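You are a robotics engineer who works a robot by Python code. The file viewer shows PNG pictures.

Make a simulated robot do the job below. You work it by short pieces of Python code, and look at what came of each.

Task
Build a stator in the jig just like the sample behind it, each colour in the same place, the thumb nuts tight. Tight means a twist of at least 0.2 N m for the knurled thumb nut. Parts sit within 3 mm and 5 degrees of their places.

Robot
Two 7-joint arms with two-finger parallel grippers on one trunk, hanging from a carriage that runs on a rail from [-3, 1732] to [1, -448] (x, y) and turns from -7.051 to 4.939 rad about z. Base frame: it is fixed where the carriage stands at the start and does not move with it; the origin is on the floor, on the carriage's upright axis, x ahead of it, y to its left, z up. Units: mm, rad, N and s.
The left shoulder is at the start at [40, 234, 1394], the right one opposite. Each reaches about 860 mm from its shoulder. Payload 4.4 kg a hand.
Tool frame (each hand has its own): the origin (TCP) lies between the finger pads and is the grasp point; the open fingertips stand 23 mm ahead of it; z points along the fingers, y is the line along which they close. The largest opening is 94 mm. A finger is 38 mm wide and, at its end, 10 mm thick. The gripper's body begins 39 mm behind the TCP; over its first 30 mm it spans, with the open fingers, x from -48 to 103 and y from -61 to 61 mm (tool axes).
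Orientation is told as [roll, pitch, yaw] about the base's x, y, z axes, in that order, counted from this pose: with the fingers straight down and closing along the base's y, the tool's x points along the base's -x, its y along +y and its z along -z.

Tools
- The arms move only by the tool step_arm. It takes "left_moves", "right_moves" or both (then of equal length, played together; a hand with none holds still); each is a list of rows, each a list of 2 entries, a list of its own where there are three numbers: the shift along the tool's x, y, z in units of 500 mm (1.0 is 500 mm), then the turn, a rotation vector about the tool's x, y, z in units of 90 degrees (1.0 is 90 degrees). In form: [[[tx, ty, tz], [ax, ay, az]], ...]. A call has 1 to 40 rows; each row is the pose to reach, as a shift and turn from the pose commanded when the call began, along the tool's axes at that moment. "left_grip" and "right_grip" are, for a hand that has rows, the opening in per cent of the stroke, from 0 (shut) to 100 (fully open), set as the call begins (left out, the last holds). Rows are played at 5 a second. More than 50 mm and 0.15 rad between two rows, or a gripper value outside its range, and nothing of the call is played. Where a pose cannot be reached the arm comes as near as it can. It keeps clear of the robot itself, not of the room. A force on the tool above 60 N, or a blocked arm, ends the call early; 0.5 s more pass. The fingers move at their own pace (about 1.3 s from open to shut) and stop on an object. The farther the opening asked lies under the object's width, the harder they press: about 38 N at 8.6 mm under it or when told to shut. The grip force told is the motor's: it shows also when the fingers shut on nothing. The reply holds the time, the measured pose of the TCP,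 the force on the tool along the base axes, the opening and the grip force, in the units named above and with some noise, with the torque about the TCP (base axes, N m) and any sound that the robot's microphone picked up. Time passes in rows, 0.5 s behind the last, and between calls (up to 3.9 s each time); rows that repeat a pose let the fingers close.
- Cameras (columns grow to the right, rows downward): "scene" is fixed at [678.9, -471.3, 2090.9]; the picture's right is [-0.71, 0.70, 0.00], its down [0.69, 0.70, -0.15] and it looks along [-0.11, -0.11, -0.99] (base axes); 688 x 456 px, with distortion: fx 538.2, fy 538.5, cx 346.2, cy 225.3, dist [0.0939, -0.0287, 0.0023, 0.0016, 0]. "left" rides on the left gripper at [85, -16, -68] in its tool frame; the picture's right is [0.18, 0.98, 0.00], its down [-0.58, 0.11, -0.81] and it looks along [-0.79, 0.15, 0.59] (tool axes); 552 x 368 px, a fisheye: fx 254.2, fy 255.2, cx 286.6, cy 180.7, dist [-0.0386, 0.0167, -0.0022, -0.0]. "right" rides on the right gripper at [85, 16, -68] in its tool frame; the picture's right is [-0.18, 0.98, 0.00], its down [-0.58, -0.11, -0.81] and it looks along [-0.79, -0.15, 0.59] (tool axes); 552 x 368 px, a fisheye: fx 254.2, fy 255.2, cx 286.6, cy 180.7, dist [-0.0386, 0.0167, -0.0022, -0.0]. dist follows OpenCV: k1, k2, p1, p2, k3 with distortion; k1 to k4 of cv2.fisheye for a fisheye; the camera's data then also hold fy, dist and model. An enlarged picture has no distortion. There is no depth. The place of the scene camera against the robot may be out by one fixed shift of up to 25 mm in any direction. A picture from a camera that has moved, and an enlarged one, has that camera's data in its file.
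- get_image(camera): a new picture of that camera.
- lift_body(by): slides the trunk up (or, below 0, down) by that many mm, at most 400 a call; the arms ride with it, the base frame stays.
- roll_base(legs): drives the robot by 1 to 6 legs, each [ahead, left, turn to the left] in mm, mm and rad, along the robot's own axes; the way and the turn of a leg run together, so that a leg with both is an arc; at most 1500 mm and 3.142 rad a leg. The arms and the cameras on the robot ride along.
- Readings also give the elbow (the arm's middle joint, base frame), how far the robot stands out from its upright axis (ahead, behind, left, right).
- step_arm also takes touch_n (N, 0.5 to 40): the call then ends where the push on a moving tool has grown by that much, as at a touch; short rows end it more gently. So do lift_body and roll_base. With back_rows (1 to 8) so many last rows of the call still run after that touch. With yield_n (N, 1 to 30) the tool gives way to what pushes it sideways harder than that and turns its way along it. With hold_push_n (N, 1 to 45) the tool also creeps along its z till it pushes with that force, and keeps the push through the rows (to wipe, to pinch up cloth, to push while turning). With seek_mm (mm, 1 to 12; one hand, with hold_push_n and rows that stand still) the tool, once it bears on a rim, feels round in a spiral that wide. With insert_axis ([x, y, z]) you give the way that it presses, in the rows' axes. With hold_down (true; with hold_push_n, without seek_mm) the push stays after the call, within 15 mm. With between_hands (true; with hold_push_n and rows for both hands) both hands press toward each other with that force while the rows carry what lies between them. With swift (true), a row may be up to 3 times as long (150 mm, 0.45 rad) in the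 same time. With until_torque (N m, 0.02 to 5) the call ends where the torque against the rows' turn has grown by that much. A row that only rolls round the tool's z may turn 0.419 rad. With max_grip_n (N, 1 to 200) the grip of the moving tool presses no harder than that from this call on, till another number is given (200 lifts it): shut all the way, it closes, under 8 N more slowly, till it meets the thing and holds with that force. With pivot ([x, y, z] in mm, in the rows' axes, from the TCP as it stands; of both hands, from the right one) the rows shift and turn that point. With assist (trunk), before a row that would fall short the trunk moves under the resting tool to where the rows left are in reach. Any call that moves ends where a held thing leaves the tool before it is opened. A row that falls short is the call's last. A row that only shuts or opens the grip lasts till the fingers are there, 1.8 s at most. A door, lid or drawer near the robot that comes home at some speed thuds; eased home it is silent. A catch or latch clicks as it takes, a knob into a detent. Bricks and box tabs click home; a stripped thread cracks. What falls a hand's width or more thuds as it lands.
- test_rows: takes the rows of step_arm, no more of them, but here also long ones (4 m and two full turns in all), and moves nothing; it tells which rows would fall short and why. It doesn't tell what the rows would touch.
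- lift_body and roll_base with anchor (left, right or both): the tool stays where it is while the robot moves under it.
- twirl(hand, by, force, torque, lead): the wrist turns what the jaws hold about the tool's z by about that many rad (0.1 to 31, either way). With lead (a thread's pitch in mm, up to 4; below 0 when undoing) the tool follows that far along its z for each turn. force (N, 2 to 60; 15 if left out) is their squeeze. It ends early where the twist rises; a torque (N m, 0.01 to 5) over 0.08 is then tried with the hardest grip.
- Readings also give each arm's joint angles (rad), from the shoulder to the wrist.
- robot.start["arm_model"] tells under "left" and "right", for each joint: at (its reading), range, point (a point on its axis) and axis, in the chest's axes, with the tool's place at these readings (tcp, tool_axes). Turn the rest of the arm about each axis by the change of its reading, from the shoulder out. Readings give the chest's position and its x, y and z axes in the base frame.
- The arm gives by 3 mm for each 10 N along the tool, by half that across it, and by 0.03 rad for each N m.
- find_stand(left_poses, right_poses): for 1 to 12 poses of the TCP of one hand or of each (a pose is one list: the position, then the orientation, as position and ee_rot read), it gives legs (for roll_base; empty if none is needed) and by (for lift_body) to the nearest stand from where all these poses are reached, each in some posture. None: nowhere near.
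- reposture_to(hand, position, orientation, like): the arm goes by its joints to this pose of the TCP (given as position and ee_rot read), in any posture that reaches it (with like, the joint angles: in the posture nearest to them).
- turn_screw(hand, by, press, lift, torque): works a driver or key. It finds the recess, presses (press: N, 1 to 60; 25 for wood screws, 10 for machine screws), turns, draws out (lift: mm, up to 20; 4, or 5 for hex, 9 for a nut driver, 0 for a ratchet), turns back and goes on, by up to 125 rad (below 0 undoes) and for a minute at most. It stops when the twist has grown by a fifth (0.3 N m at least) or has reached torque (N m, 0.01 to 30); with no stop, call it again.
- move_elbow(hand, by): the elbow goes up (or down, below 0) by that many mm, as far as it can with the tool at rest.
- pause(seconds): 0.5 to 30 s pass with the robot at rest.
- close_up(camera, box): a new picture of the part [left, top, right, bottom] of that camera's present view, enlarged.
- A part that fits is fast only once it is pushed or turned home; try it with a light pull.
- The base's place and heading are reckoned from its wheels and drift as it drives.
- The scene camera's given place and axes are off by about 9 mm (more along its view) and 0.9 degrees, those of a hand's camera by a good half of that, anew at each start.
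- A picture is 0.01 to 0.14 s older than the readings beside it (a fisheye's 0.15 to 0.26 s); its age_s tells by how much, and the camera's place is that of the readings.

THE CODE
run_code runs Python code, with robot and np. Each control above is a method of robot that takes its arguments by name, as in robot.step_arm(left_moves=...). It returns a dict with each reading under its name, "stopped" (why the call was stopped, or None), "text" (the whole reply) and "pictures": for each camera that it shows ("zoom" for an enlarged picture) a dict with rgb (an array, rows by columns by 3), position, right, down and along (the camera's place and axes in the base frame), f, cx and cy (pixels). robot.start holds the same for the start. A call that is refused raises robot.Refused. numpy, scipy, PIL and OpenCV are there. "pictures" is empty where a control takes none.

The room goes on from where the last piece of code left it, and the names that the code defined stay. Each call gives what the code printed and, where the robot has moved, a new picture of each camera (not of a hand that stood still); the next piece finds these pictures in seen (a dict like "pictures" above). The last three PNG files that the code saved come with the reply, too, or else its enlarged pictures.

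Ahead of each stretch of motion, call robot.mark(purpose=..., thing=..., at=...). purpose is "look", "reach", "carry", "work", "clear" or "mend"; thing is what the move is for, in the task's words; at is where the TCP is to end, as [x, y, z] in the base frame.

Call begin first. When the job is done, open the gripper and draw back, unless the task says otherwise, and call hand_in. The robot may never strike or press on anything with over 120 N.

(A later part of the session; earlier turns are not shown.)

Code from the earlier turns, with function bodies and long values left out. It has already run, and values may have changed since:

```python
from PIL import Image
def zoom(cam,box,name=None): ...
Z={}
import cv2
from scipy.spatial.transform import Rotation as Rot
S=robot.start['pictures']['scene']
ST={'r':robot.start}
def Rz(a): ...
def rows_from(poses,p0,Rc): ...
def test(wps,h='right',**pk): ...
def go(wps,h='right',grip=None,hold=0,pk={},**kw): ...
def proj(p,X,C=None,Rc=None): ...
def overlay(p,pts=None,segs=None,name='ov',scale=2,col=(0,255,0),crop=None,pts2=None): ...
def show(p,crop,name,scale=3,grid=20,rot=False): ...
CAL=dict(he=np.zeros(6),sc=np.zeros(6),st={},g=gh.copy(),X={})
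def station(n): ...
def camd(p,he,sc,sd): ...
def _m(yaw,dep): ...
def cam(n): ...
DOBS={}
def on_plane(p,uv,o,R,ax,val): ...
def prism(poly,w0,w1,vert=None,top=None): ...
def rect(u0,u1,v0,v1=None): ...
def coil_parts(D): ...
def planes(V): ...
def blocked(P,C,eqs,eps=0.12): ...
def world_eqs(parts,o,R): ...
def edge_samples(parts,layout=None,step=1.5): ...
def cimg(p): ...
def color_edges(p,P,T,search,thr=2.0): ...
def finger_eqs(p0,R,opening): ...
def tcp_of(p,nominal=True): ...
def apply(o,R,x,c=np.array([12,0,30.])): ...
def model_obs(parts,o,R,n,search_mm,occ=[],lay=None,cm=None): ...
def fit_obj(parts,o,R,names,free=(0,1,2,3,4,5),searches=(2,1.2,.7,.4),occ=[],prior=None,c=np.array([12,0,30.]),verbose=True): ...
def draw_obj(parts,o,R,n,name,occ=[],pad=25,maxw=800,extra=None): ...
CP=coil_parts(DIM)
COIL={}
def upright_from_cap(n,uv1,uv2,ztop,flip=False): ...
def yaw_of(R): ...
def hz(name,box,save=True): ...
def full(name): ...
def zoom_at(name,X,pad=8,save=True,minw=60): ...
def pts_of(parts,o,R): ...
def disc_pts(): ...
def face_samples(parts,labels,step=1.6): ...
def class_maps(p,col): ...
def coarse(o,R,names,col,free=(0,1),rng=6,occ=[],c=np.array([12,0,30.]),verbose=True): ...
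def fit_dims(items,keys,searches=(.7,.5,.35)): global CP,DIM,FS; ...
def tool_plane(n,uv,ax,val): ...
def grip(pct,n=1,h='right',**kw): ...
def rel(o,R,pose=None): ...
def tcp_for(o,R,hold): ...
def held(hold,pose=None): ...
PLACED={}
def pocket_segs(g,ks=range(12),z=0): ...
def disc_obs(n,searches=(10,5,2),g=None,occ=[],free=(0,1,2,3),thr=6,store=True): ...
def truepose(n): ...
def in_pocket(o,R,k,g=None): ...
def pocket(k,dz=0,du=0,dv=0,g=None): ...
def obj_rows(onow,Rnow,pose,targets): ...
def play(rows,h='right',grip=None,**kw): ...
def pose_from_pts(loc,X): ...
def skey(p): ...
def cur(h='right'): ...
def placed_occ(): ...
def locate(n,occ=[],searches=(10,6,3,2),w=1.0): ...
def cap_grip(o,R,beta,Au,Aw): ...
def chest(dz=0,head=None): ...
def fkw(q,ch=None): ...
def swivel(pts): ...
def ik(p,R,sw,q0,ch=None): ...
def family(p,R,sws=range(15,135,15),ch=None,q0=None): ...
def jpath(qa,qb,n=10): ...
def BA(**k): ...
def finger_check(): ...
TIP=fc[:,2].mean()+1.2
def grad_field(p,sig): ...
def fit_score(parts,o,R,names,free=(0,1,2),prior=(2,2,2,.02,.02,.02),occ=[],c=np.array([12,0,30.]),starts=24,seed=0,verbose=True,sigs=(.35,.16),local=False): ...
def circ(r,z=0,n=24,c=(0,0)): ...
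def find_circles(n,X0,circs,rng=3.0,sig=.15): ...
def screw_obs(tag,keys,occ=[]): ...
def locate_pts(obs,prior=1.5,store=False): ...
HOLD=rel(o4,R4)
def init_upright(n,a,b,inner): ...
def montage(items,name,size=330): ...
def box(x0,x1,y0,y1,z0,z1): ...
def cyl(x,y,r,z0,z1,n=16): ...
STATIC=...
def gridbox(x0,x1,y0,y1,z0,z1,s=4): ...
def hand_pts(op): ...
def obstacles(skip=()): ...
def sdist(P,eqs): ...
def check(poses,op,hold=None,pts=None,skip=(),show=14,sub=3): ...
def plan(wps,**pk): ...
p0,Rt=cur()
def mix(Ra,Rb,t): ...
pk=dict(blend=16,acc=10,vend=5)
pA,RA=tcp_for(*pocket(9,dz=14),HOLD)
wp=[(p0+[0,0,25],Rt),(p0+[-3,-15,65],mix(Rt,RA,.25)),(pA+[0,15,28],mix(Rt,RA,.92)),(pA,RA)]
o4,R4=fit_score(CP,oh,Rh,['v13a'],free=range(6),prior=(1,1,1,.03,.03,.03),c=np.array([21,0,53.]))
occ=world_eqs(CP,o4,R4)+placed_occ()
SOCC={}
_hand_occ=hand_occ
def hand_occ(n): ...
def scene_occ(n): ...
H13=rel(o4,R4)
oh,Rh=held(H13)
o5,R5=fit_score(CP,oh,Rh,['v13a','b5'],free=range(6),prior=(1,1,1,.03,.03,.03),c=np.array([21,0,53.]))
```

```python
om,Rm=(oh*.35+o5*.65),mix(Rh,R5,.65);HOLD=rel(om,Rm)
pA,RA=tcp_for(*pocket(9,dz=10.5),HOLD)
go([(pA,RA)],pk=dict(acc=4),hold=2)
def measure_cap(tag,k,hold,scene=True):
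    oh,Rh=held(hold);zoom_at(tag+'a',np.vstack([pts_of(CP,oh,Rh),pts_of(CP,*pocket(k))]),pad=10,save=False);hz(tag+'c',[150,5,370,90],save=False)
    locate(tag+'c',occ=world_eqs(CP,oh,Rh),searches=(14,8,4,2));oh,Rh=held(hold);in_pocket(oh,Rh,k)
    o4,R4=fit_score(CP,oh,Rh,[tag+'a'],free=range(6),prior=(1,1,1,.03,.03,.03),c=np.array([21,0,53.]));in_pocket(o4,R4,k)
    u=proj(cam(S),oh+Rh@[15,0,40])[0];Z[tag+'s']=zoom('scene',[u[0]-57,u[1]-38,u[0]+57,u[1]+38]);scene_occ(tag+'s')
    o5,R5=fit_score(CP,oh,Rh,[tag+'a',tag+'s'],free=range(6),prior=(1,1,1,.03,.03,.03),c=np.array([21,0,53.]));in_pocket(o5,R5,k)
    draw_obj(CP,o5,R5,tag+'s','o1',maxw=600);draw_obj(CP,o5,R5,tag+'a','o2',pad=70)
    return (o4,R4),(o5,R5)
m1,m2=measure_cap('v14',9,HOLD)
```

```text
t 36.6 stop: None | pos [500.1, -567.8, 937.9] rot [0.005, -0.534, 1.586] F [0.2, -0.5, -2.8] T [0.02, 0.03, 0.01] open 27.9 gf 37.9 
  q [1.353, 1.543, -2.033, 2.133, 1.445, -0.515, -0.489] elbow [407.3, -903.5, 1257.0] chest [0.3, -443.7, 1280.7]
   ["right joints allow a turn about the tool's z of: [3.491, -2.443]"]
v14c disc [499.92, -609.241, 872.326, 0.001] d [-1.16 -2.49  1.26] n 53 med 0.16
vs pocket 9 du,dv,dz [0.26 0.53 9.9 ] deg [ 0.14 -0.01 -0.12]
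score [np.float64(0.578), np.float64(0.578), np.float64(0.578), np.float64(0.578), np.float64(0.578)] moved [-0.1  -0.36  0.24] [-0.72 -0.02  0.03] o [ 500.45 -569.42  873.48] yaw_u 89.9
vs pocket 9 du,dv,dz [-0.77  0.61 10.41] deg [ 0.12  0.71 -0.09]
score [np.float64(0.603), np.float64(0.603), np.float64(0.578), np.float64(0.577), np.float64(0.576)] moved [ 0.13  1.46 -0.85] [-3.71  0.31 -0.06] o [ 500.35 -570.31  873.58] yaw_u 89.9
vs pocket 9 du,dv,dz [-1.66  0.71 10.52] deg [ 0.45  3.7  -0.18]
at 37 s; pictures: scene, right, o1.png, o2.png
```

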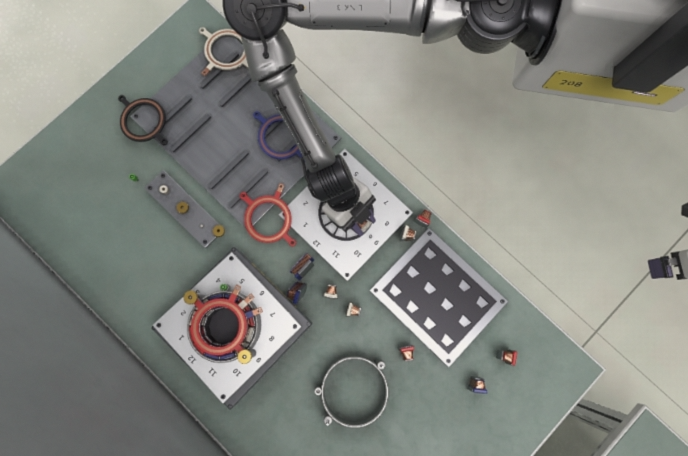

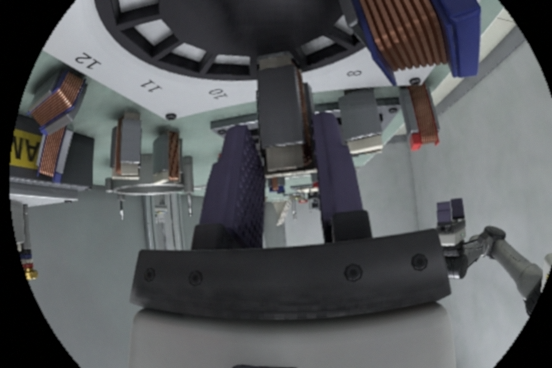

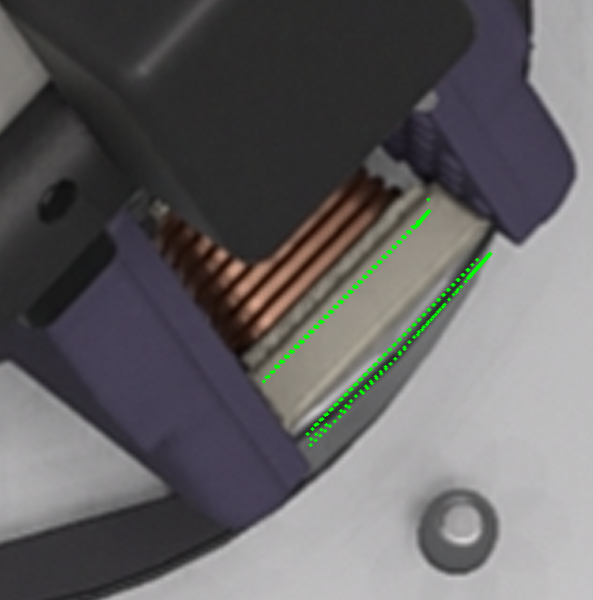

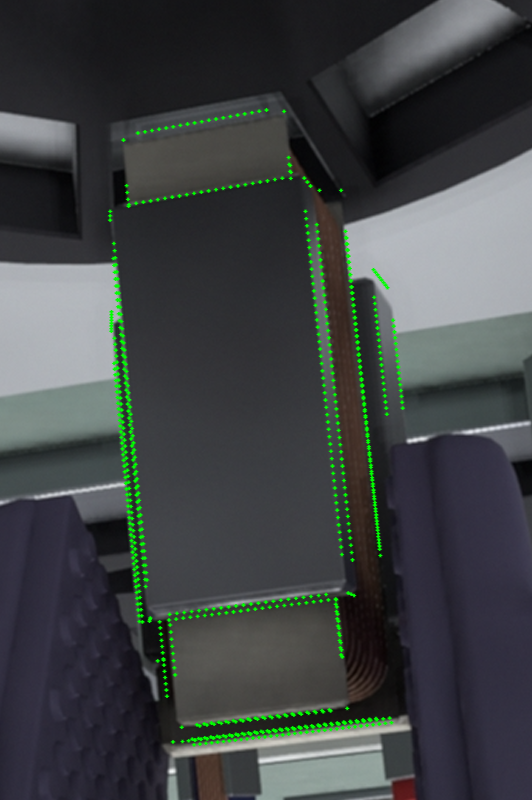

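```python
oh,Rh=held(HOLD);SOCC['v14s']=SOCC['v14s'][:4]
draw_obj(CP,oh,Rh,'v14s','o1',maxw=700)
o5,R5=fit_score(CP,oh,Rh,['v14a','v14s'],free=range(6),prior=(.4,.4,.4,.01,.01,.01),c=np.array([21,0,53.]),occ=[],starts=6);in_pocket(o5,R5,9)
overlay(Z['v14a'],segs=[proj(cam('v14a'),np.array(s)) for s in pocket_segs(CAL['g'],[8,9,10])],pts=proj(cam('v14a'),np.array([[0,-7.9,0],[0,7.9,0],[16.2,12.2,0],[17.7,12.2,0]])@Rh.T+oh),name='o2',scale=4,crop=(150,20,370,180))
```

```text
score [np.float64(0.514), np.float64(0.514), np.float64(0.514), np.float64(0.513)] moved [-0.02  0.11  0.04] [ 0.61 -0.01  0.02] o [ 500.52 -567.71  872.79] yaw_u 89.9
vs pocket 9 du,dv,dz [0.94 0.54 9.72] deg [ 0.13 -0.62 -0.09]
at 37 s; pictures: o1.png, o2.png
```

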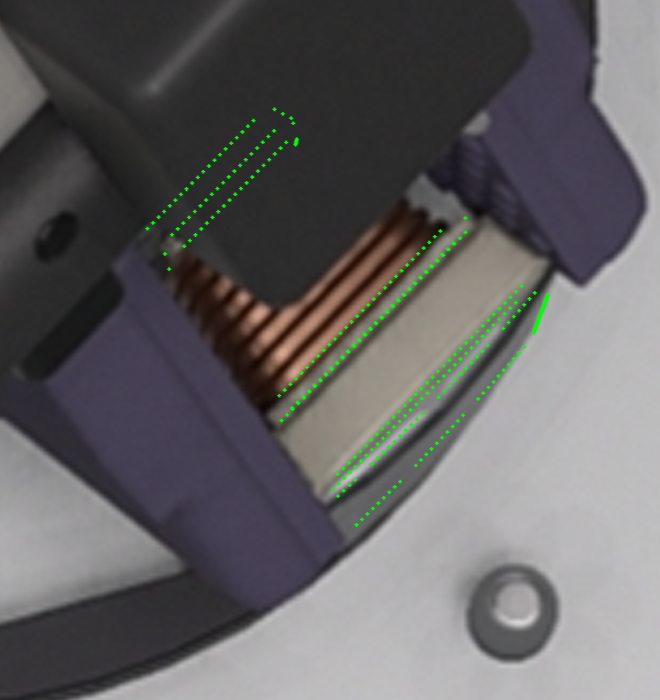

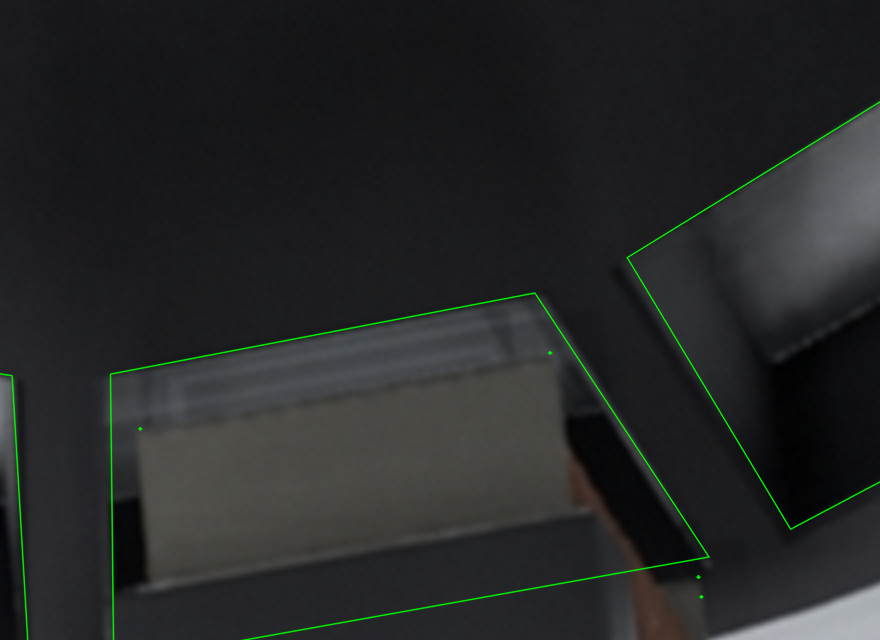

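```python
om=oh+pocket(9)[1]@[0.25,0,0];HOLD=rel(om,Rh)
def insert(k,hold,zs=(9.3,8,6.5,4,1.5,-1.0),touch=4,offs=None):
    c=cur();oh,Rh=held(hold,c)
    rows=obj_rows(oh,Rh,c,[pocket(k,dz=z,du=0 if offs is None else offs[i][0],dv=0 if offs is None else offs[i][1]) for i,z in enumerate(zs)])
    robot.mark(purpose='carry',thing='coil into pocket %d'%k,at=tcp_for(*pocket(k),hold)[0].tolist())
    return play(rows,touch_n=touch)
insert(9,HOLD)
oh,Rh=held(HOLD);zoom_at('v15a',np.vstack([pts_of(CP,oh,Rh),pts_of(CP,*pocket(9))]),pad=10);hz('v15c',[150,5,370,100],save=False)
locate('v15c',occ=world_eqs(CP,oh,Rh),searches=(14,8,4,2));oh,Rh=held(HOLD);in_pocket(oh,Rh,9)
```

```text
t 38.1 stop: stopped in row 5 (right hand): the force on the tool changed by as much as was asked; the commanded pose now lies on the row's line, as far along as the tool got | pos [501.4, -568.9, 933.1] rot [0.003, -0.534, 1.588] F [0.8, -0.2, -2.0] T [0.0, -0.03, -0.04] open 27.9 gf 37.5 
  q [1.342, 1.538, -2.033, 2.126, 1.443, -0.506, -0.492] elbow [407.8, -901.3, 1258.6] chest [0.4, -443.7, 1280.7]
   ["right joints allow a turn about the tool's z of: [3.491, -2.443]", "stopped in row 5 (right hand): the force on the tool changed by as much as was asked; the commanded pose now lies on the row's line, as far along as the tool got"]
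v15c disc [501.306, -608.133, 872.318, 0.001] d [ 0.23 -1.38  1.26] n 51 med 0.24
vs pocket 9 du,dv,dz [-0.12  0.3   6.48] deg [ 0.02  0.02 -0.05]
at 38 s; pictures: scene, right, v15a.png
```

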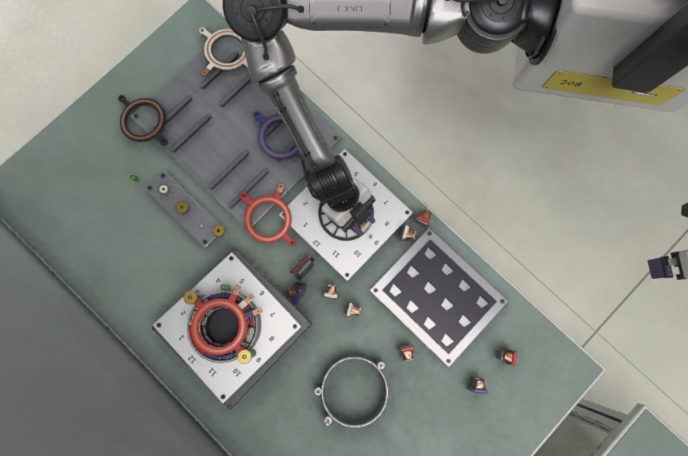

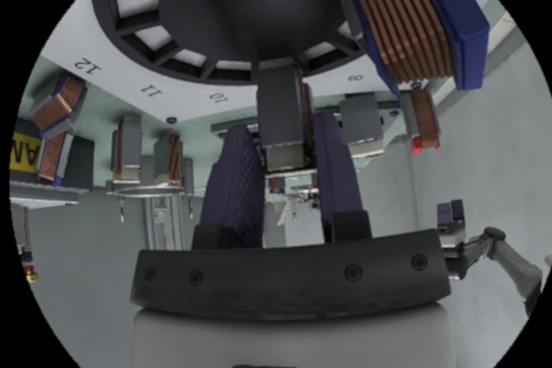

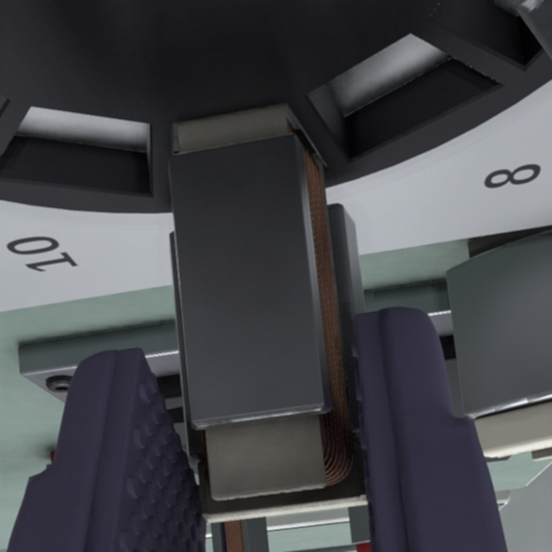

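```python
hz('v15d',[245,42,315,90],save=False)
foot=np.array([[0,-7.9,0],[0,7.9,0],[16.2,12.2,0],[17.7,12.2,0],[-2.85,-9.1,8.4],[-2.85,9.1,8.4]])
p=dict(Z['v15d']);p['rgb']=(np.clip(p['rgb']/255*2.2,0,1)**.8*255).astype(np.uint8)
overlay(p,segs=[proj(cam('v15d'),np.array(s)) for s in pocket_segs(CAL['g'],[9])],pts=proj(cam('v15d'),foot@Rh.T+oh),name='o2',scale=1.7,crop=(0,80,552,480))
o4,R4=fit_score(CP,oh,Rh,['v15a'],free=range(6),prior=(1,1,1,.03,.03,.03),c=np.array([21,0,53.]),occ=[planes(STATIC['disc'])]);in_pocket(o4,R4,9)
Z['v15s']=zoom('scene',[305,185,419,261],'v15s')
```

```text
score [np.float64(0.579), np.float64(0.579), np.float64(0.578), np.float64(0.578), np.float64(0.578)] moved [-0.16 -0.82  0.28] [-0.12 -0.15  0.14] o [ 500.79 -569.7   869.86] yaw_u 90.1
vs pocket 9 du,dv,dz [-1.05  0.27  6.8 ] deg [-0.13  0.14  0.09]
at 38 s; pictures: o2.png, v15s.png
```

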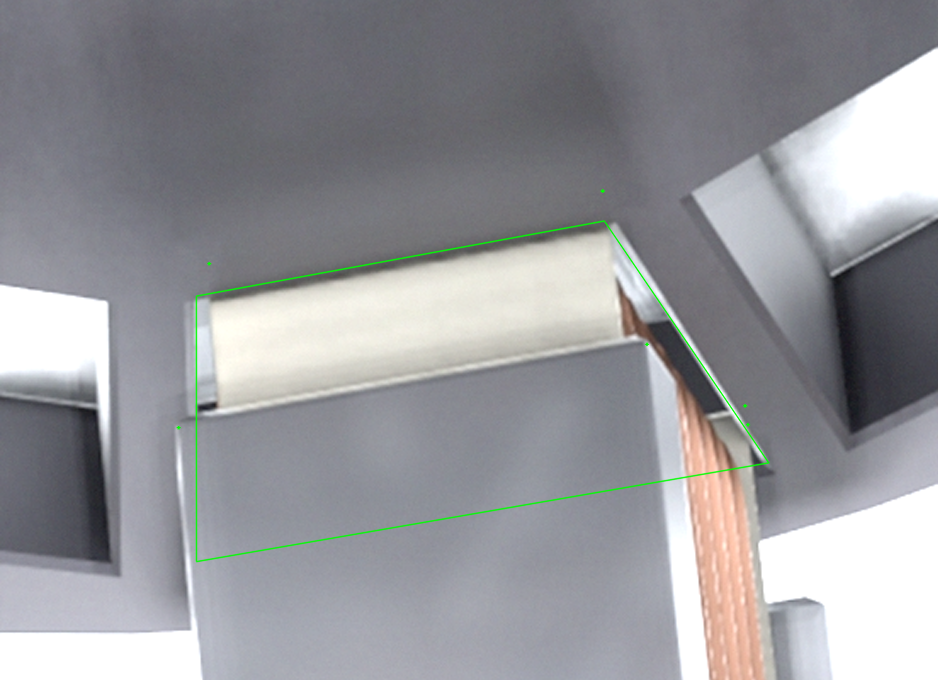

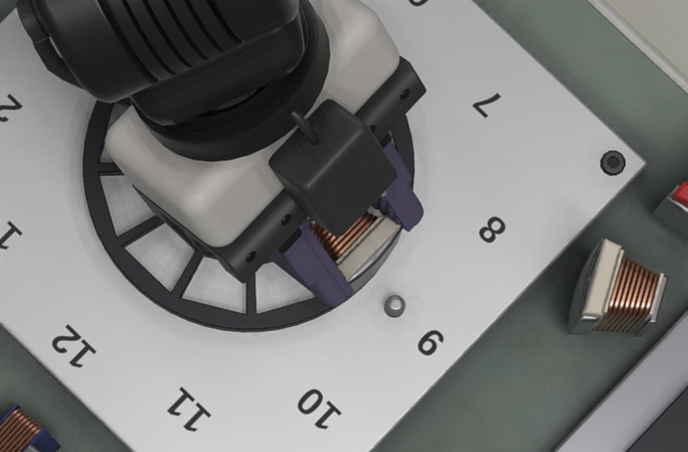

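```python
insert(9,HOLD,zs=(5.5,3.5,1.5,-0.3,-1.3),touch=5)
oh,Rh=held(HOLD);zoom_at('v16a',np.vstack([pts_of(CP,oh,Rh),pts_of(CP,*pocket(9))]),pad=10);hz('v16c',[150,5,370,110],save=False)
locate('v16c',occ=world_eqs(CP,oh,Rh),searches=(14,8,4,2));oh,Rh=held(HOLD);in_pocket(oh,Rh,9)
```

```text
t 40.0 stop: stopped in row 5 (right hand): the force on the tool changed by as much as was asked; the commanded pose now lies on the row's line, as far along as the tool got | pos [501.5, -568.0, 928.0] rot [0.005, -0.534, 1.586] F [0.0, -0.4, -1.9] T [-0.03, 0.03, 0.02] open 27.9 gf 38.4 
  q [1.33, 1.527, -2.037, 2.114, 1.442, -0.49, -0.494] elbow [412.1, -899.2, 1260.0] chest [0.3, -443.7, 1280.7]
   ["right joints allow a turn about the tool's z of: [3.491, -2.443]", "stopped in row 5 (right hand): the force on the tool changed by as much as was asked; the commanded pose now lies on the row's line, as far along as the tool got"]
v16c disc [499.772, -608.241, 872.976, 0.001] d [-1.31 -1.49  1.91] n 44 med 0.23
vs pocket 9 du,dv,dz [ 0.06 -0.19  0.6 ] deg [ 0.12 -0.04 -0.09]
at 40 s; pictures: scene, right, v16a.png
```

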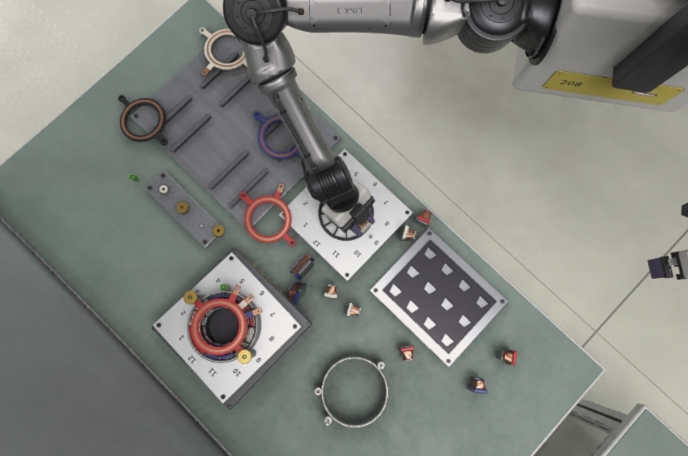

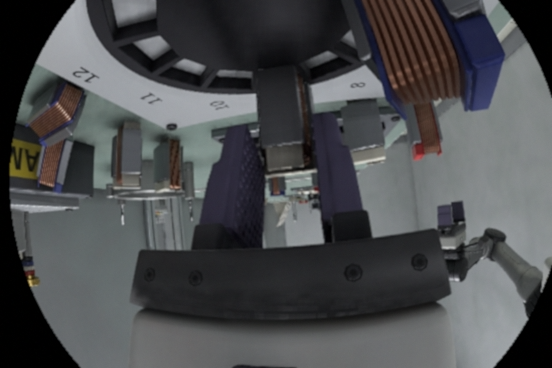

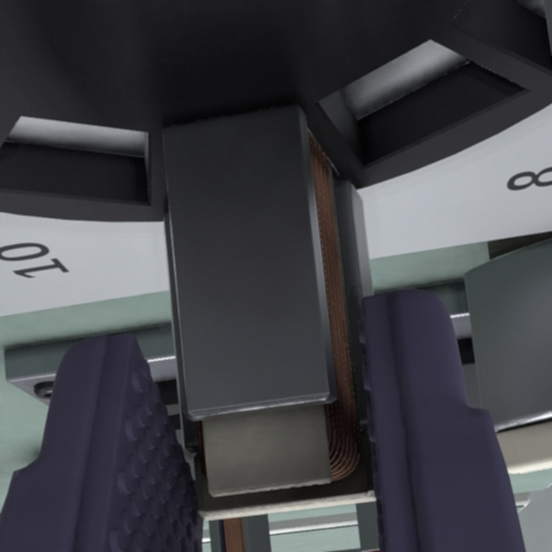

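```python
robot.mark(purpose='clear',thing='white coil in pocket 9',at=(cur()[0]+[0,-15,45]).tolist())
grip(52);PLACED[9]='w'
COIL['r2']=fit_score(CP,*COIL['r2'],['b3','v3i','v4c'],free=range(6),prior=(.7,.7,.7,.01,.01,.01));print(COIL['r2'][1])
pg,Rg=cap_grip(*COIL['r2'],40,26,54);print(pg,yaw_of(Rg),pg+Rg@[-19,0,TIP])
pre=pg-Rg[:,2]*18+[0,0,38]
p0,Rt=cur()
Rm_=Rt@Rz(np.radians(75))
wp=[(p0+[0,-12,45],Rt),(np.r_[485,-660,1010],Rm_),(pre+[0,0,20],Rg@Rz(-.15)),(pre,Rg)];pk=dict(blend=18,acc=12,vend=6,wmax=.145)
print(yaw_of(Rm_))
check(plan(wp,**pk),49);check([(pre,Rg),(pg,Rg)],49,sub=10);check([(pg,Rg),(pg,Rg)],28,skip=['r2']);t=test(wp,**pk)
```

```text
t 40.8 stop: None | pos [501.5, -567.8, 928.1] rot [0.003, -0.533, 1.587] F [-0.3, -0.3, -0.3] T [0.0, 0.0, 0.06] open 49.0 gf 0.0 
  q [1.33, 1.527, -2.037, 2.114, 1.442, -0.49, -0.492] elbow [412.1, -899.2, 1260.0] chest [0.4, -443.7, 1280.7]
   ["right joints allow a turn about the tool's z of: [3.491, -2.443]"]
score [np.float64(0.555), np.float64(0.555), np.float64(0.555), np.float64(0.555), np.float64(0.555)] moved [-0.34  0.09  0.23] [-0.23  0.11 -0.18] o [ 450.14 -667.14  889.91] yaw_u 22.0
[[ 0.06  0.93  0.37]
 [ 0.02  0.36 -0.93]
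 [-1.    0.06 -0.  ]]
[ 471.13 -721.01  891.88] [  5.61  49.9  -64.29] [ 471.37 -716.79  863.93]
[29.83 -7.47 13.96]
clear: {'finger/P9': '7.9@0.0'} of 25
clear: {'finger/plate': '3.2@1.0', 'finger/pin3': '5.9@1.0', 'finger/r2': '7.7@1.0', 'body/bluering': '7.8@1.0', 'finger/bluering': '8.9@1.0', 'finger/table': '10.8@1.0'} of 1
clear: {'finger/plate': '2.5@0.0', 'body/bluering': '7.8@0.0', 'finger/bluering': '10.2@0.0', 'finger/table': '11.5@0.0', 'finger/pin3': '13.5@0.0'} of 1
25 rows: every row is in reach
at 41 s; pictures: scene, right
```

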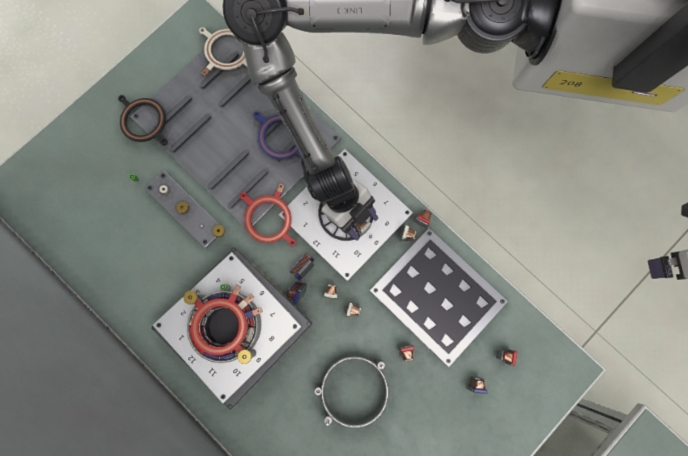

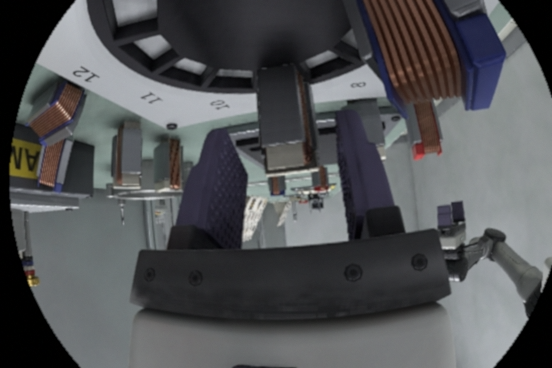

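```python
def test_long(wps):
    p0,Rc=cur();r=robot.test_rows(right_moves=rows_from([(np.array(p,float),R) for p,R in wps],p0,Rc));print(r['text']);return 'short' not in r['text']
H_=rel(*COIL['r2'],(pg,Rg));pA,RA=tcp_for(*pocket(1,dz=14),H_)
ok=test_long(wp+[(pg,Rg),(pg+[0,0,40],Rg),((pg+pA)/2+[0,0,70],mix(Rg,RA,.5)),(pA+[0,0,25],RA),(pA,RA)])
if ok:
    robot.mark(purpose='reach',thing='fallen red coil',at=pre.tolist())
    go(wp,pk=pk,hold=1);print(cur()[0]-pre,yaw_of(cur()[1]))
    zoom_at('v17a',pts_of(CP,*COIL['r2']),pad=20,save=False)
    ob=screw_obs('v17',['j45','ringplate','j78','j1011'])
    o_,R_=fit_score(CP,*COIL['r2'],['v17a'],free=(0,1,2),prior=(2,2,1.5));draw_obj(CP,o_,R_,'v17a','o1')
```

```text
every row is in reach
t 46.4 stop: None | pos [476.9, -733.1, 939.0] rot [0.107, 0.869, -1.115] F [0.3, -0.9, 0.1] T [0.02, 0.03, -0.01] open 49.0 gf 0.0 
  q [1.342, 1.824, -2.161, 1.806, 2.618, -0.892, 0.927] elbow [319.5, -961.4, 1279.8] chest [1.3, -443.6, 1281.9]
   ["right joints allow a turn about the tool's z of: [2.269, -4.363]"]
[ 1.37  0.28 -1.19] [  6.15  49.84 -63.9 ]
score [np.float64(0.597), np.float64(0.597), np.float64(0.597), np.float64(0.597), np.float64(0.597)] moved [ 1.34 -2.06  0.83] [0. 0. 0.] o [ 451.48 -669.19  890.74] yaw_u 22.0
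at 46 s; pictures: scene, right, o1.png
```

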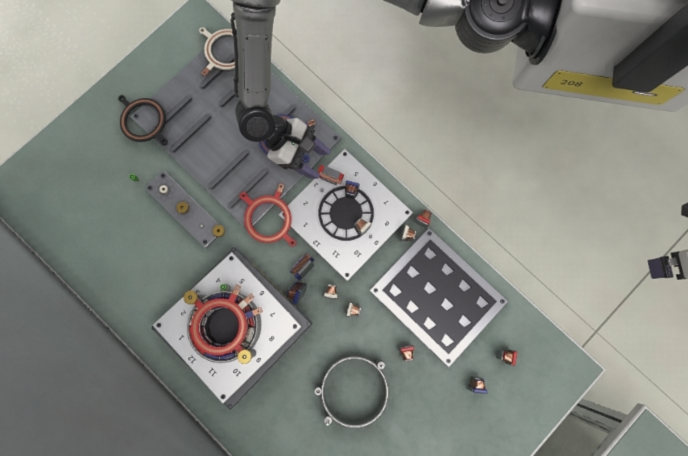

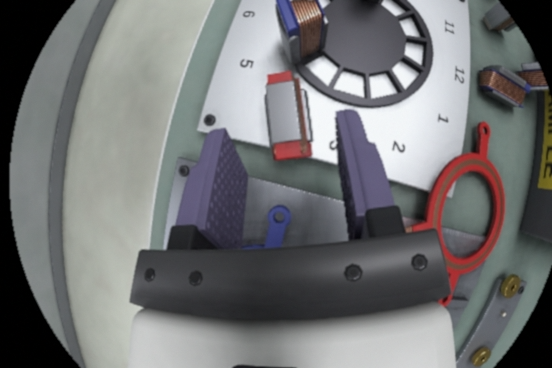

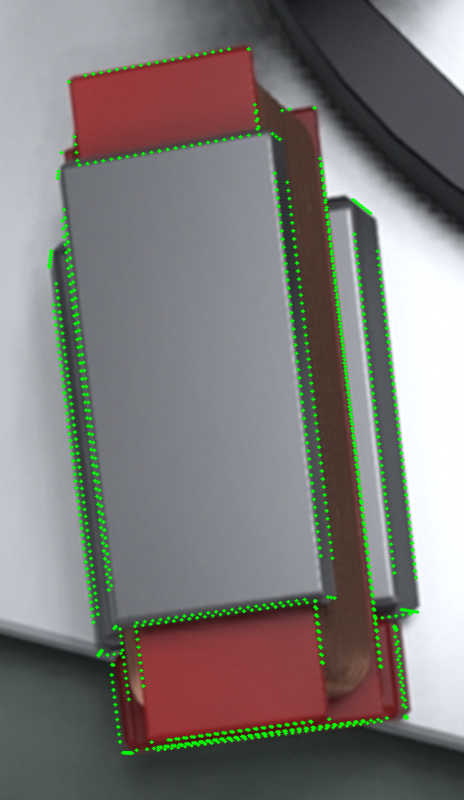

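```python
zoom_at('v17b',disc_pts(),save=False);occ=world_eqs(CP,*COIL['r2']);locate('v17b',occ=occ);disc_obs('v17b',searches=(3,2),occ=occ+placed_occ())
COIL['r2']=fit_score(CP,*COIL['r2'],['b3','v3i','v4c','v17a'],free=range(6),prior=(.7,.7,.7,.01,.01,.01))
o_,R_=fit_score(CP,*COIL['r2'],['v17a'],free=(0,1,2),prior=(2,2,1.5))
pg,Rg=cap_grip(*COIL['r2'],40,26.8,54.3)
robot.mark(purpose='reach',thing='fallen red coil',at=pg.tolist())
go([(pg+[0,0,8]-Rg[:,2]*3,Rg),(pg,Rg)],pk=dict(acc=9,vend=3,blend=6),hold=1)
zoom_at('v18a',pts_of(CP,*COIL['r2']),pad=20,save=False);zoom_at('v18b',disc_pts(),save=False);locate('v18b',occ=occ)
o_,R_=fit_score(CP,*COIL['r2'],['v18a'],free=(0,1,2),prior=(1,1,1));draw_obj(CP,o_,R_,'v18a','o1')
p0,Rt=cur();print('A in coil',COIL['r2'][1].T@(p0+Rt@[-19,0,TIP]-COIL['r2'][0]),np.degrees(Rot.from_matrix(Rg.T@Rt).as_rotvec()))
```

```text
v17b disc [502.537, -608.586, 871.723, 0.001] d [ 1.46 -1.84  0.66] n 101 med 0.24
v17b disc [501.108, -606.703, 871.028, -0.002] d [ 0.03  0.05 -0.03] n 101 med 0.04
score [np.float64(0.56), np.float64(0.56), np.float64(0.56), np.float64(0.56), np.float64(0.56)] moved [-0.05 -0.09  0.08] [-0.11 -0.06 -0.1 ] o [ 450.13 -667.19  889.93] yaw_u 19.9
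score [np.float64(0.604), np.float64(0.603), np.float64(0.603), np.float64(0.603), np.float64(0.603)] moved [-0.09 -0.13  0.19] [0. 0. 0.] o [ 450.05 -667.32  890.12] yaw_u 19.9
t 48.0 stop: None | pos [472.9, -724.0, 891.8] rot [0.095, 0.869, -1.124] F [-0.5, -1.0, -0.1] T [-0.02, 0.01, -0.02] open 49.0 gf 0.0 
  q [1.347, 1.693, -2.323, 1.735, 2.784, -0.792, 0.75] elbow [357.7, -939.1, 1264.3] chest [1.4, -443.5, 1281.9]
   ["right joints allow a turn about the tool's z of: [2.269, -3.84]"]
v18b disc [501.589, -609.684, 868.92, 0.001] d [ 0.51 -2.94 -2.14] n 85 med 0.06
score [np.float64(0.632), np.float64(0.632), np.float64(0.632), np.float64(0.632), np.float64(0.632)] moved [ 0.02 -0.   -0.31] [0. 0. 0.] o [ 450.15 -667.19  889.62] yaw_u 19.9
A in coil [25.    0.44 55.59] [ 0.18 -0.16  0.08]
at 48 s; pictures: scene, right, o1.png
```

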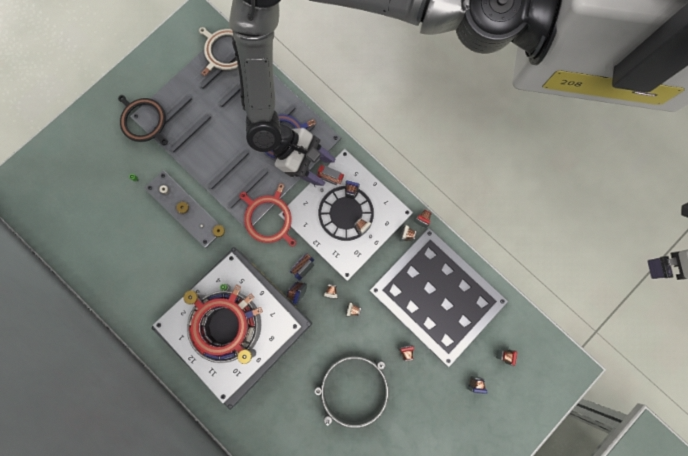

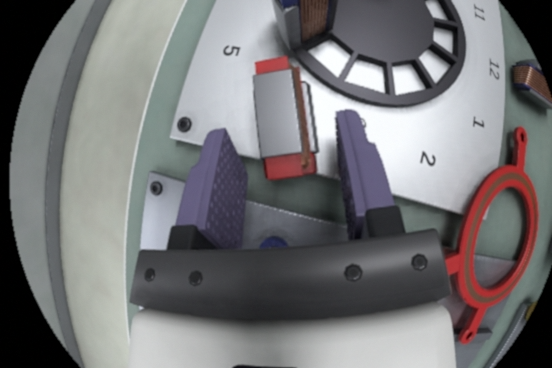

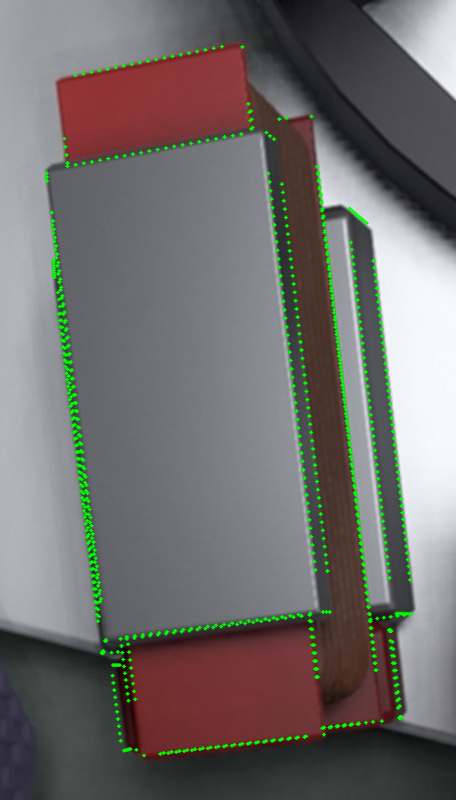

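```python
grip(0)
zoom_at('v19a',pts_of(CP,*COIL['r2']),pad=20,save=False);zoom_at('v19b',disc_pts(),save=False);locate('v19b',occ=occ)
o4,R4=fit_score(CP,*COIL['r2'],['v19a'],free=range(6),prior=(.6,.6,.3,.015,.02,.015));draw_obj(CP,o4,R4,'v19a','o1')
p0,Rt=cur();print('A in coil',R4.T@(p0+Rt@[-19,0,TIP]-o4));HOLD=rel(o4,R4);print(HOLD[0],HOLD[1].round(3).tolist())
```

```text
t 49.2 stop: None | pos [472.7, -724.1, 891.7] rot [0.093, 0.867, -1.125] F [-1.2, -0.4, 0.0] T [0.02, 0.05, 0.03] open 28.4 gf 37.2 
  q [1.347, 1.693, -2.323, 1.735, 2.784, -0.792, 0.75] elbow [357.7, -939.1, 1264.3] chest [1.3, -443.6, 1281.9]
   ["right joints allow a turn about the tool's z of: [2.269, -3.84]"]
v19b disc [501.753, -609.954, 869.773, 0.001] d [ 0.67 -3.2  -1.29] n 87 med 0.02
score [np.float64(0.628), np.float64(0.628), np.float64(0.628), np.float64(0.628), np.float64(0.628)] moved [ 0.3   0.19 -0.02] [-0.34 -0.11  0.08] o [ 450.37 -666.94  889.72] yaw_u 14.4
A in coil [26.04 -0.28 55.32]
[36.43  0.18 46.75] [[-0.768, 0.003, -0.64], [0.003, 1.0, 0.0], [0.64, -0.002, -0.768]]
at 49 s; pictures: scene, right, o1.png
```

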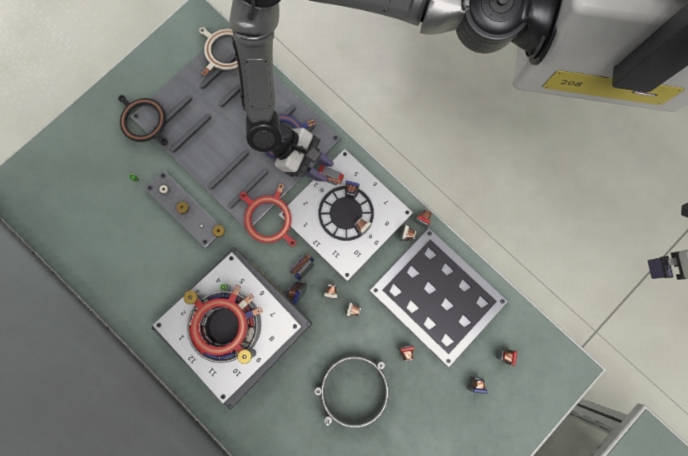

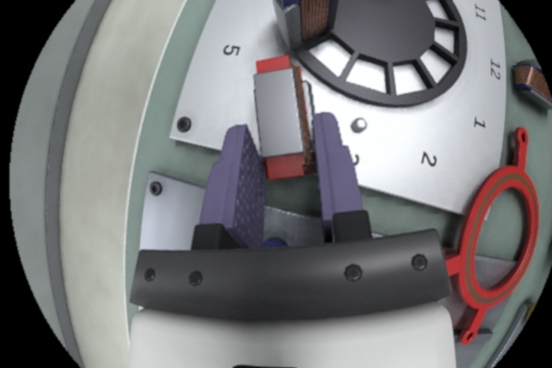

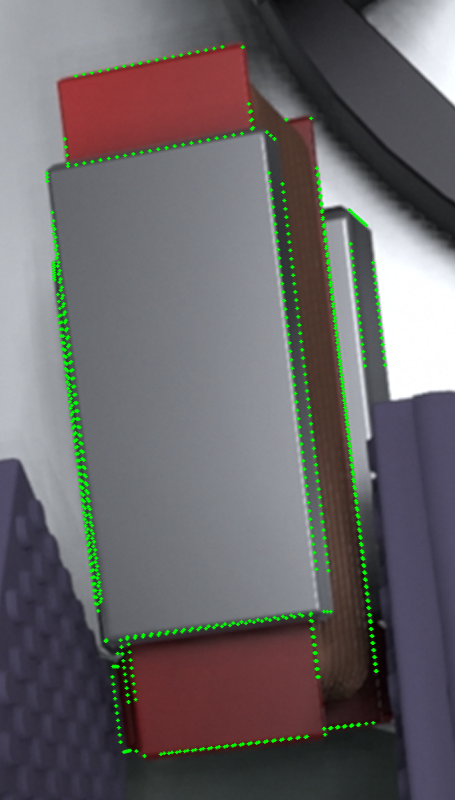

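```python
R2_=COIL.pop('r2');E=np.array([25.5,0,8.4]);E0=o4+R4@E;o1,R1=pocket(1,dz=15);E1=o1+R1@E
def key(t,Ew): R=mix(R4,R1,t);return tcp_for(Ew-R@E,R,HOLD)
wp=[key(.12,E0+[1,-1,5]),key(.35,E0+[15,-6,16]),key(.7,E0+[62,0,30]),key(1,E1+[0,0,14]),key(1,E1)];pk=dict(blend=14,acc=10,vend=5,wmax=.14)
check(plan(wp,**pk)[1:],28,HOLD);print(wp[-1][0],yaw_of(wp[-1][1]));t=test(wp,**pk)
```

```text
clear: {'load/plate': '1.6@0.0', 'load/disc': '4.2@2.7', 'finger/plate': '4.7@0.0', 'load/P5': '6.6@2.0', 'load/pin3': '10.0@7.3', 'body/bluering': '12.4@0.0', 'finger/bluering': '12.6@0.0', 'load/table': '12.9@0.0', 'finger/pin3': '13.3@1.3', 'finger/table': '13.7@0.0'} of 17
[ 532.3  -624.96  937.3 ] [  0.01 -39.81 -30.16]
18 rows: every row is in reach
at 49 s; pictures: scene
```

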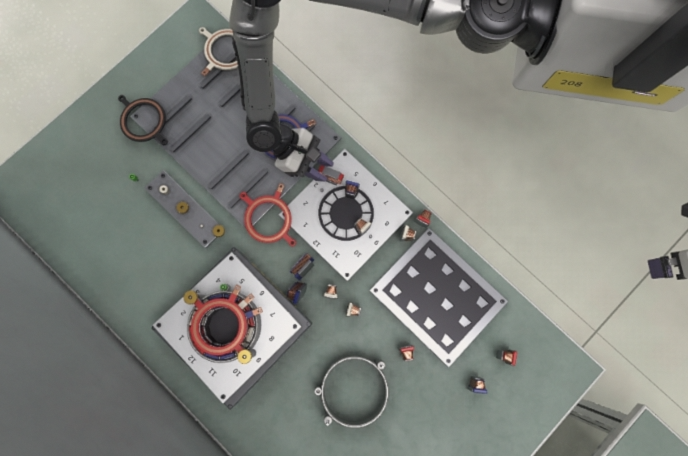

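```python
wp=[key(.12,E0+[3,-6,7]),key(.35,E0+[14,-15,22]),key(.7,E0+[62,-6,38]),key(1,E1+[0,0,16]),key(1,E1)]
check(plan(wp,**pk)[1:],28,HOLD);t=test(wp,**pk)
if 'short' not in t['text']:
    robot.mark(purpose='carry',thing='red coil to pocket 1',at=wp[-1][0].tolist())
    go(wp,pk=pk,hold=2)
    oh,Rh=held(HOLD);zoom_at('v20a',np.vstack([pts_of(CP,oh,Rh),pts_of(CP,*pocket(1))]),pad=10);hz('v20c',[150,5,370,90],save=False)
    u=proj(cam(S),oh+Rh@[15,0,40])[0];Z['v20s']=zoom('scene',[u[0]-57,u[1]-38,u[0]+57,u[1]+38],'v20s');scene_occ('v20s')
```

```text
clear: {'load/plate': '1.9@0.0', 'load/disc': '5.0@0.0', 'finger/plate': '5.3@0.0', 'load/P5': '8.7@0.0', 'finger/bluering': '12.0@0.3', 'body/bluering': '12.7@0.0', 'load/table': '13.2@0.0', 'finger/pin3': '13.9@0.0'} of 17
18 rows: every row is in reach
t 53.3 stop: None | pos [531.4, -624.8, 935.6] rot [0.003, -0.695, -0.525] F [0.6, 0.2, -1.9] T [0.05, 0.08, -0.01] open 27.6 gf 37.9 
  q [1.051, 1.351, -1.803, 2.262, 0.415, -1.562, 2.335] elbow [445.0, -859.2, 1222.3] chest [0.1, -443.8, 1284.7]
   ["right joints allow a turn about the tool's z of: [0.698, -5.411]"]
at 53 s; pictures: scene, right, v20a.png, v20s.png
```

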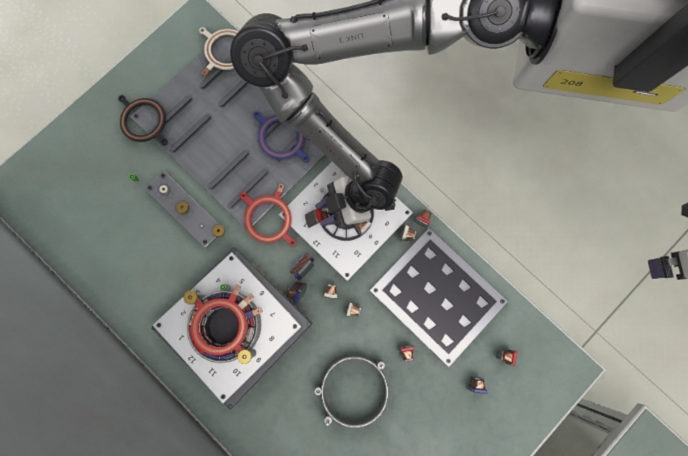

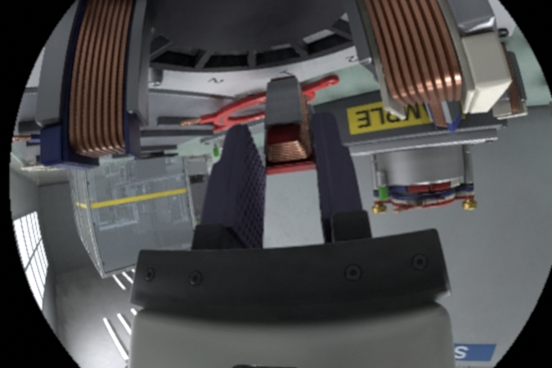

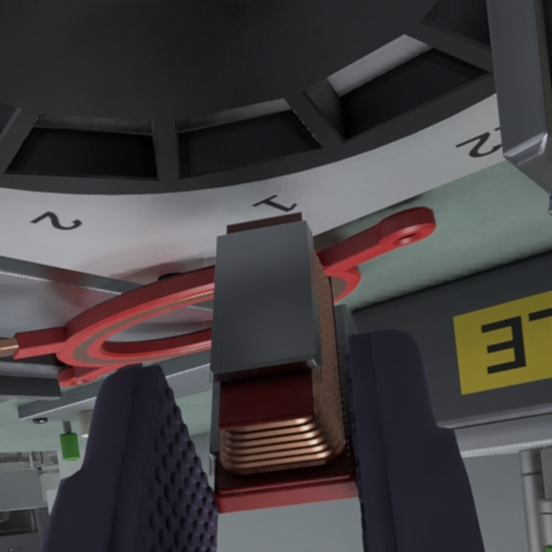

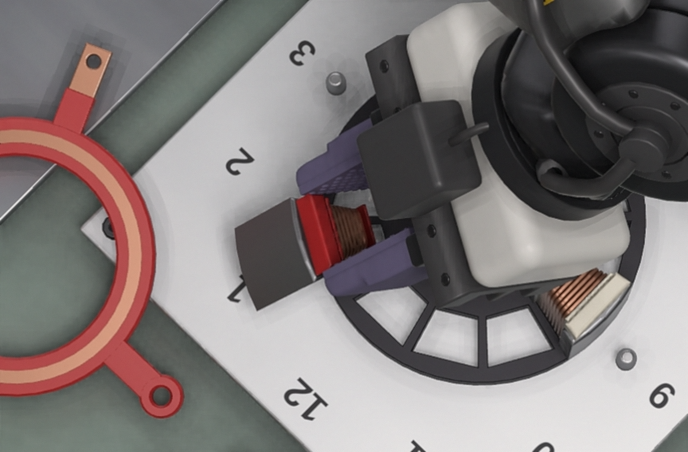

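```python
hz('v20d',[365,135,485,220],save=False);Image.fromarray(cv2.resize(np.rot90(Z['v20d']['rgb'],2),None,fx=1.8,fy=1.8,interpolation=cv2.INTER_CUBIC)).save('v20d.png')
locate('v20c',occ=[],searches=(14,8,4,2));oh,Rh=held(HOLD);cg=np.array([20.5,0,54.])
best=None
for a in(30,35,40,45,50):
    oo,RR=apply(oh,Rh,np.r_[0,0,0,-Rh[:,1]*np.radians(a)],cg);print(a,end=' ');o5,R5=fit_score(CP,oo,RR,['v20a','v20s'],free=range(6),prior=(1.2,.6,1.2,.01,.04,.01),c=cg,local=True,starts=12);in_pocket(o5,R5,1)
    if a==40: best=(o5,R5)
draw_obj(CP,*best,'v20a','o1');draw_obj(CP,*best,'v20s','o2',maxw=600)
```

```text
v20c disc [498.811, -606.009, 871.531, 0.001] d [-2.27  0.74  0.47] n 29 med 0.03
30 score [np.float64(0.485), np.float64(0.444), np.float64(0.444), np.float64(0.441), np.float64(0.44)] moved [ 1.33 -0.67 -2.35] [-1.91 -3.12 -0.54] o [ 564.43 -644.6   872.  ] yaw_u -30.5
vs pocket 1 du,dv,dz [35.69 -1.15  8.94] deg [ -0.13 -33.67  -0.5 ]
35 score [np.float64(0.535), np.float64(0.535), np.float64(0.522), np.float64(0.503), np.float64(0.438)] moved [ 1.57 -0.75 -2.66] [-1.58 -1.92  0.01] o [ 567.78 -646.69  872.67] yaw_u -29.7
vs pocket 1 du,dv,dz [39.63 -1.29  9.61] deg [ -0.28 -37.47   0.13]
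40 score [np.float64(0.536), np.float64(0.513), np.float64(0.513), np.float64(0.513), np.float64(0.513)] moved [ 1.55 -0.73 -2.65] [ 0.91  2.38 -0.03] o [ 567.78 -646.69  872.69] yaw_u -29.7
vs pocket 1 du,dv,dz [39.64 -1.28  9.63] deg [ -0.29 -37.5    0.09]
45 score [np.float64(0.497), np.float64(0.497), np.float64(0.497), np.float64(0.497), np.float64(0.497)] moved [ 1.1  -0.29 -1.87] [1.96 4.94 0.64] o [ 569.16 -647.41  874.17] yaw_u -28.8
vs pocket 1 du,dv,dz [41.19 -1.22 11.1 ] deg [ -0.36 -39.75   0.88]
50 score [np.float64(0.471), np.float64(0.471), np.float64(0.399), np.float64(0.357), np.float64(0.357)] moved [ 1.08 -0.32 -1.86] [4.5  9.15 0.69] o [ 569.29 -647.35  874.2 ] yaw_u -28.8
vs pocket 1 du,dv,dz [41.27 -1.11 11.14] deg [ -0.21 -39.84   0.89]
at 53 s; pictures: v20d.png, o1.png, o2.png
```

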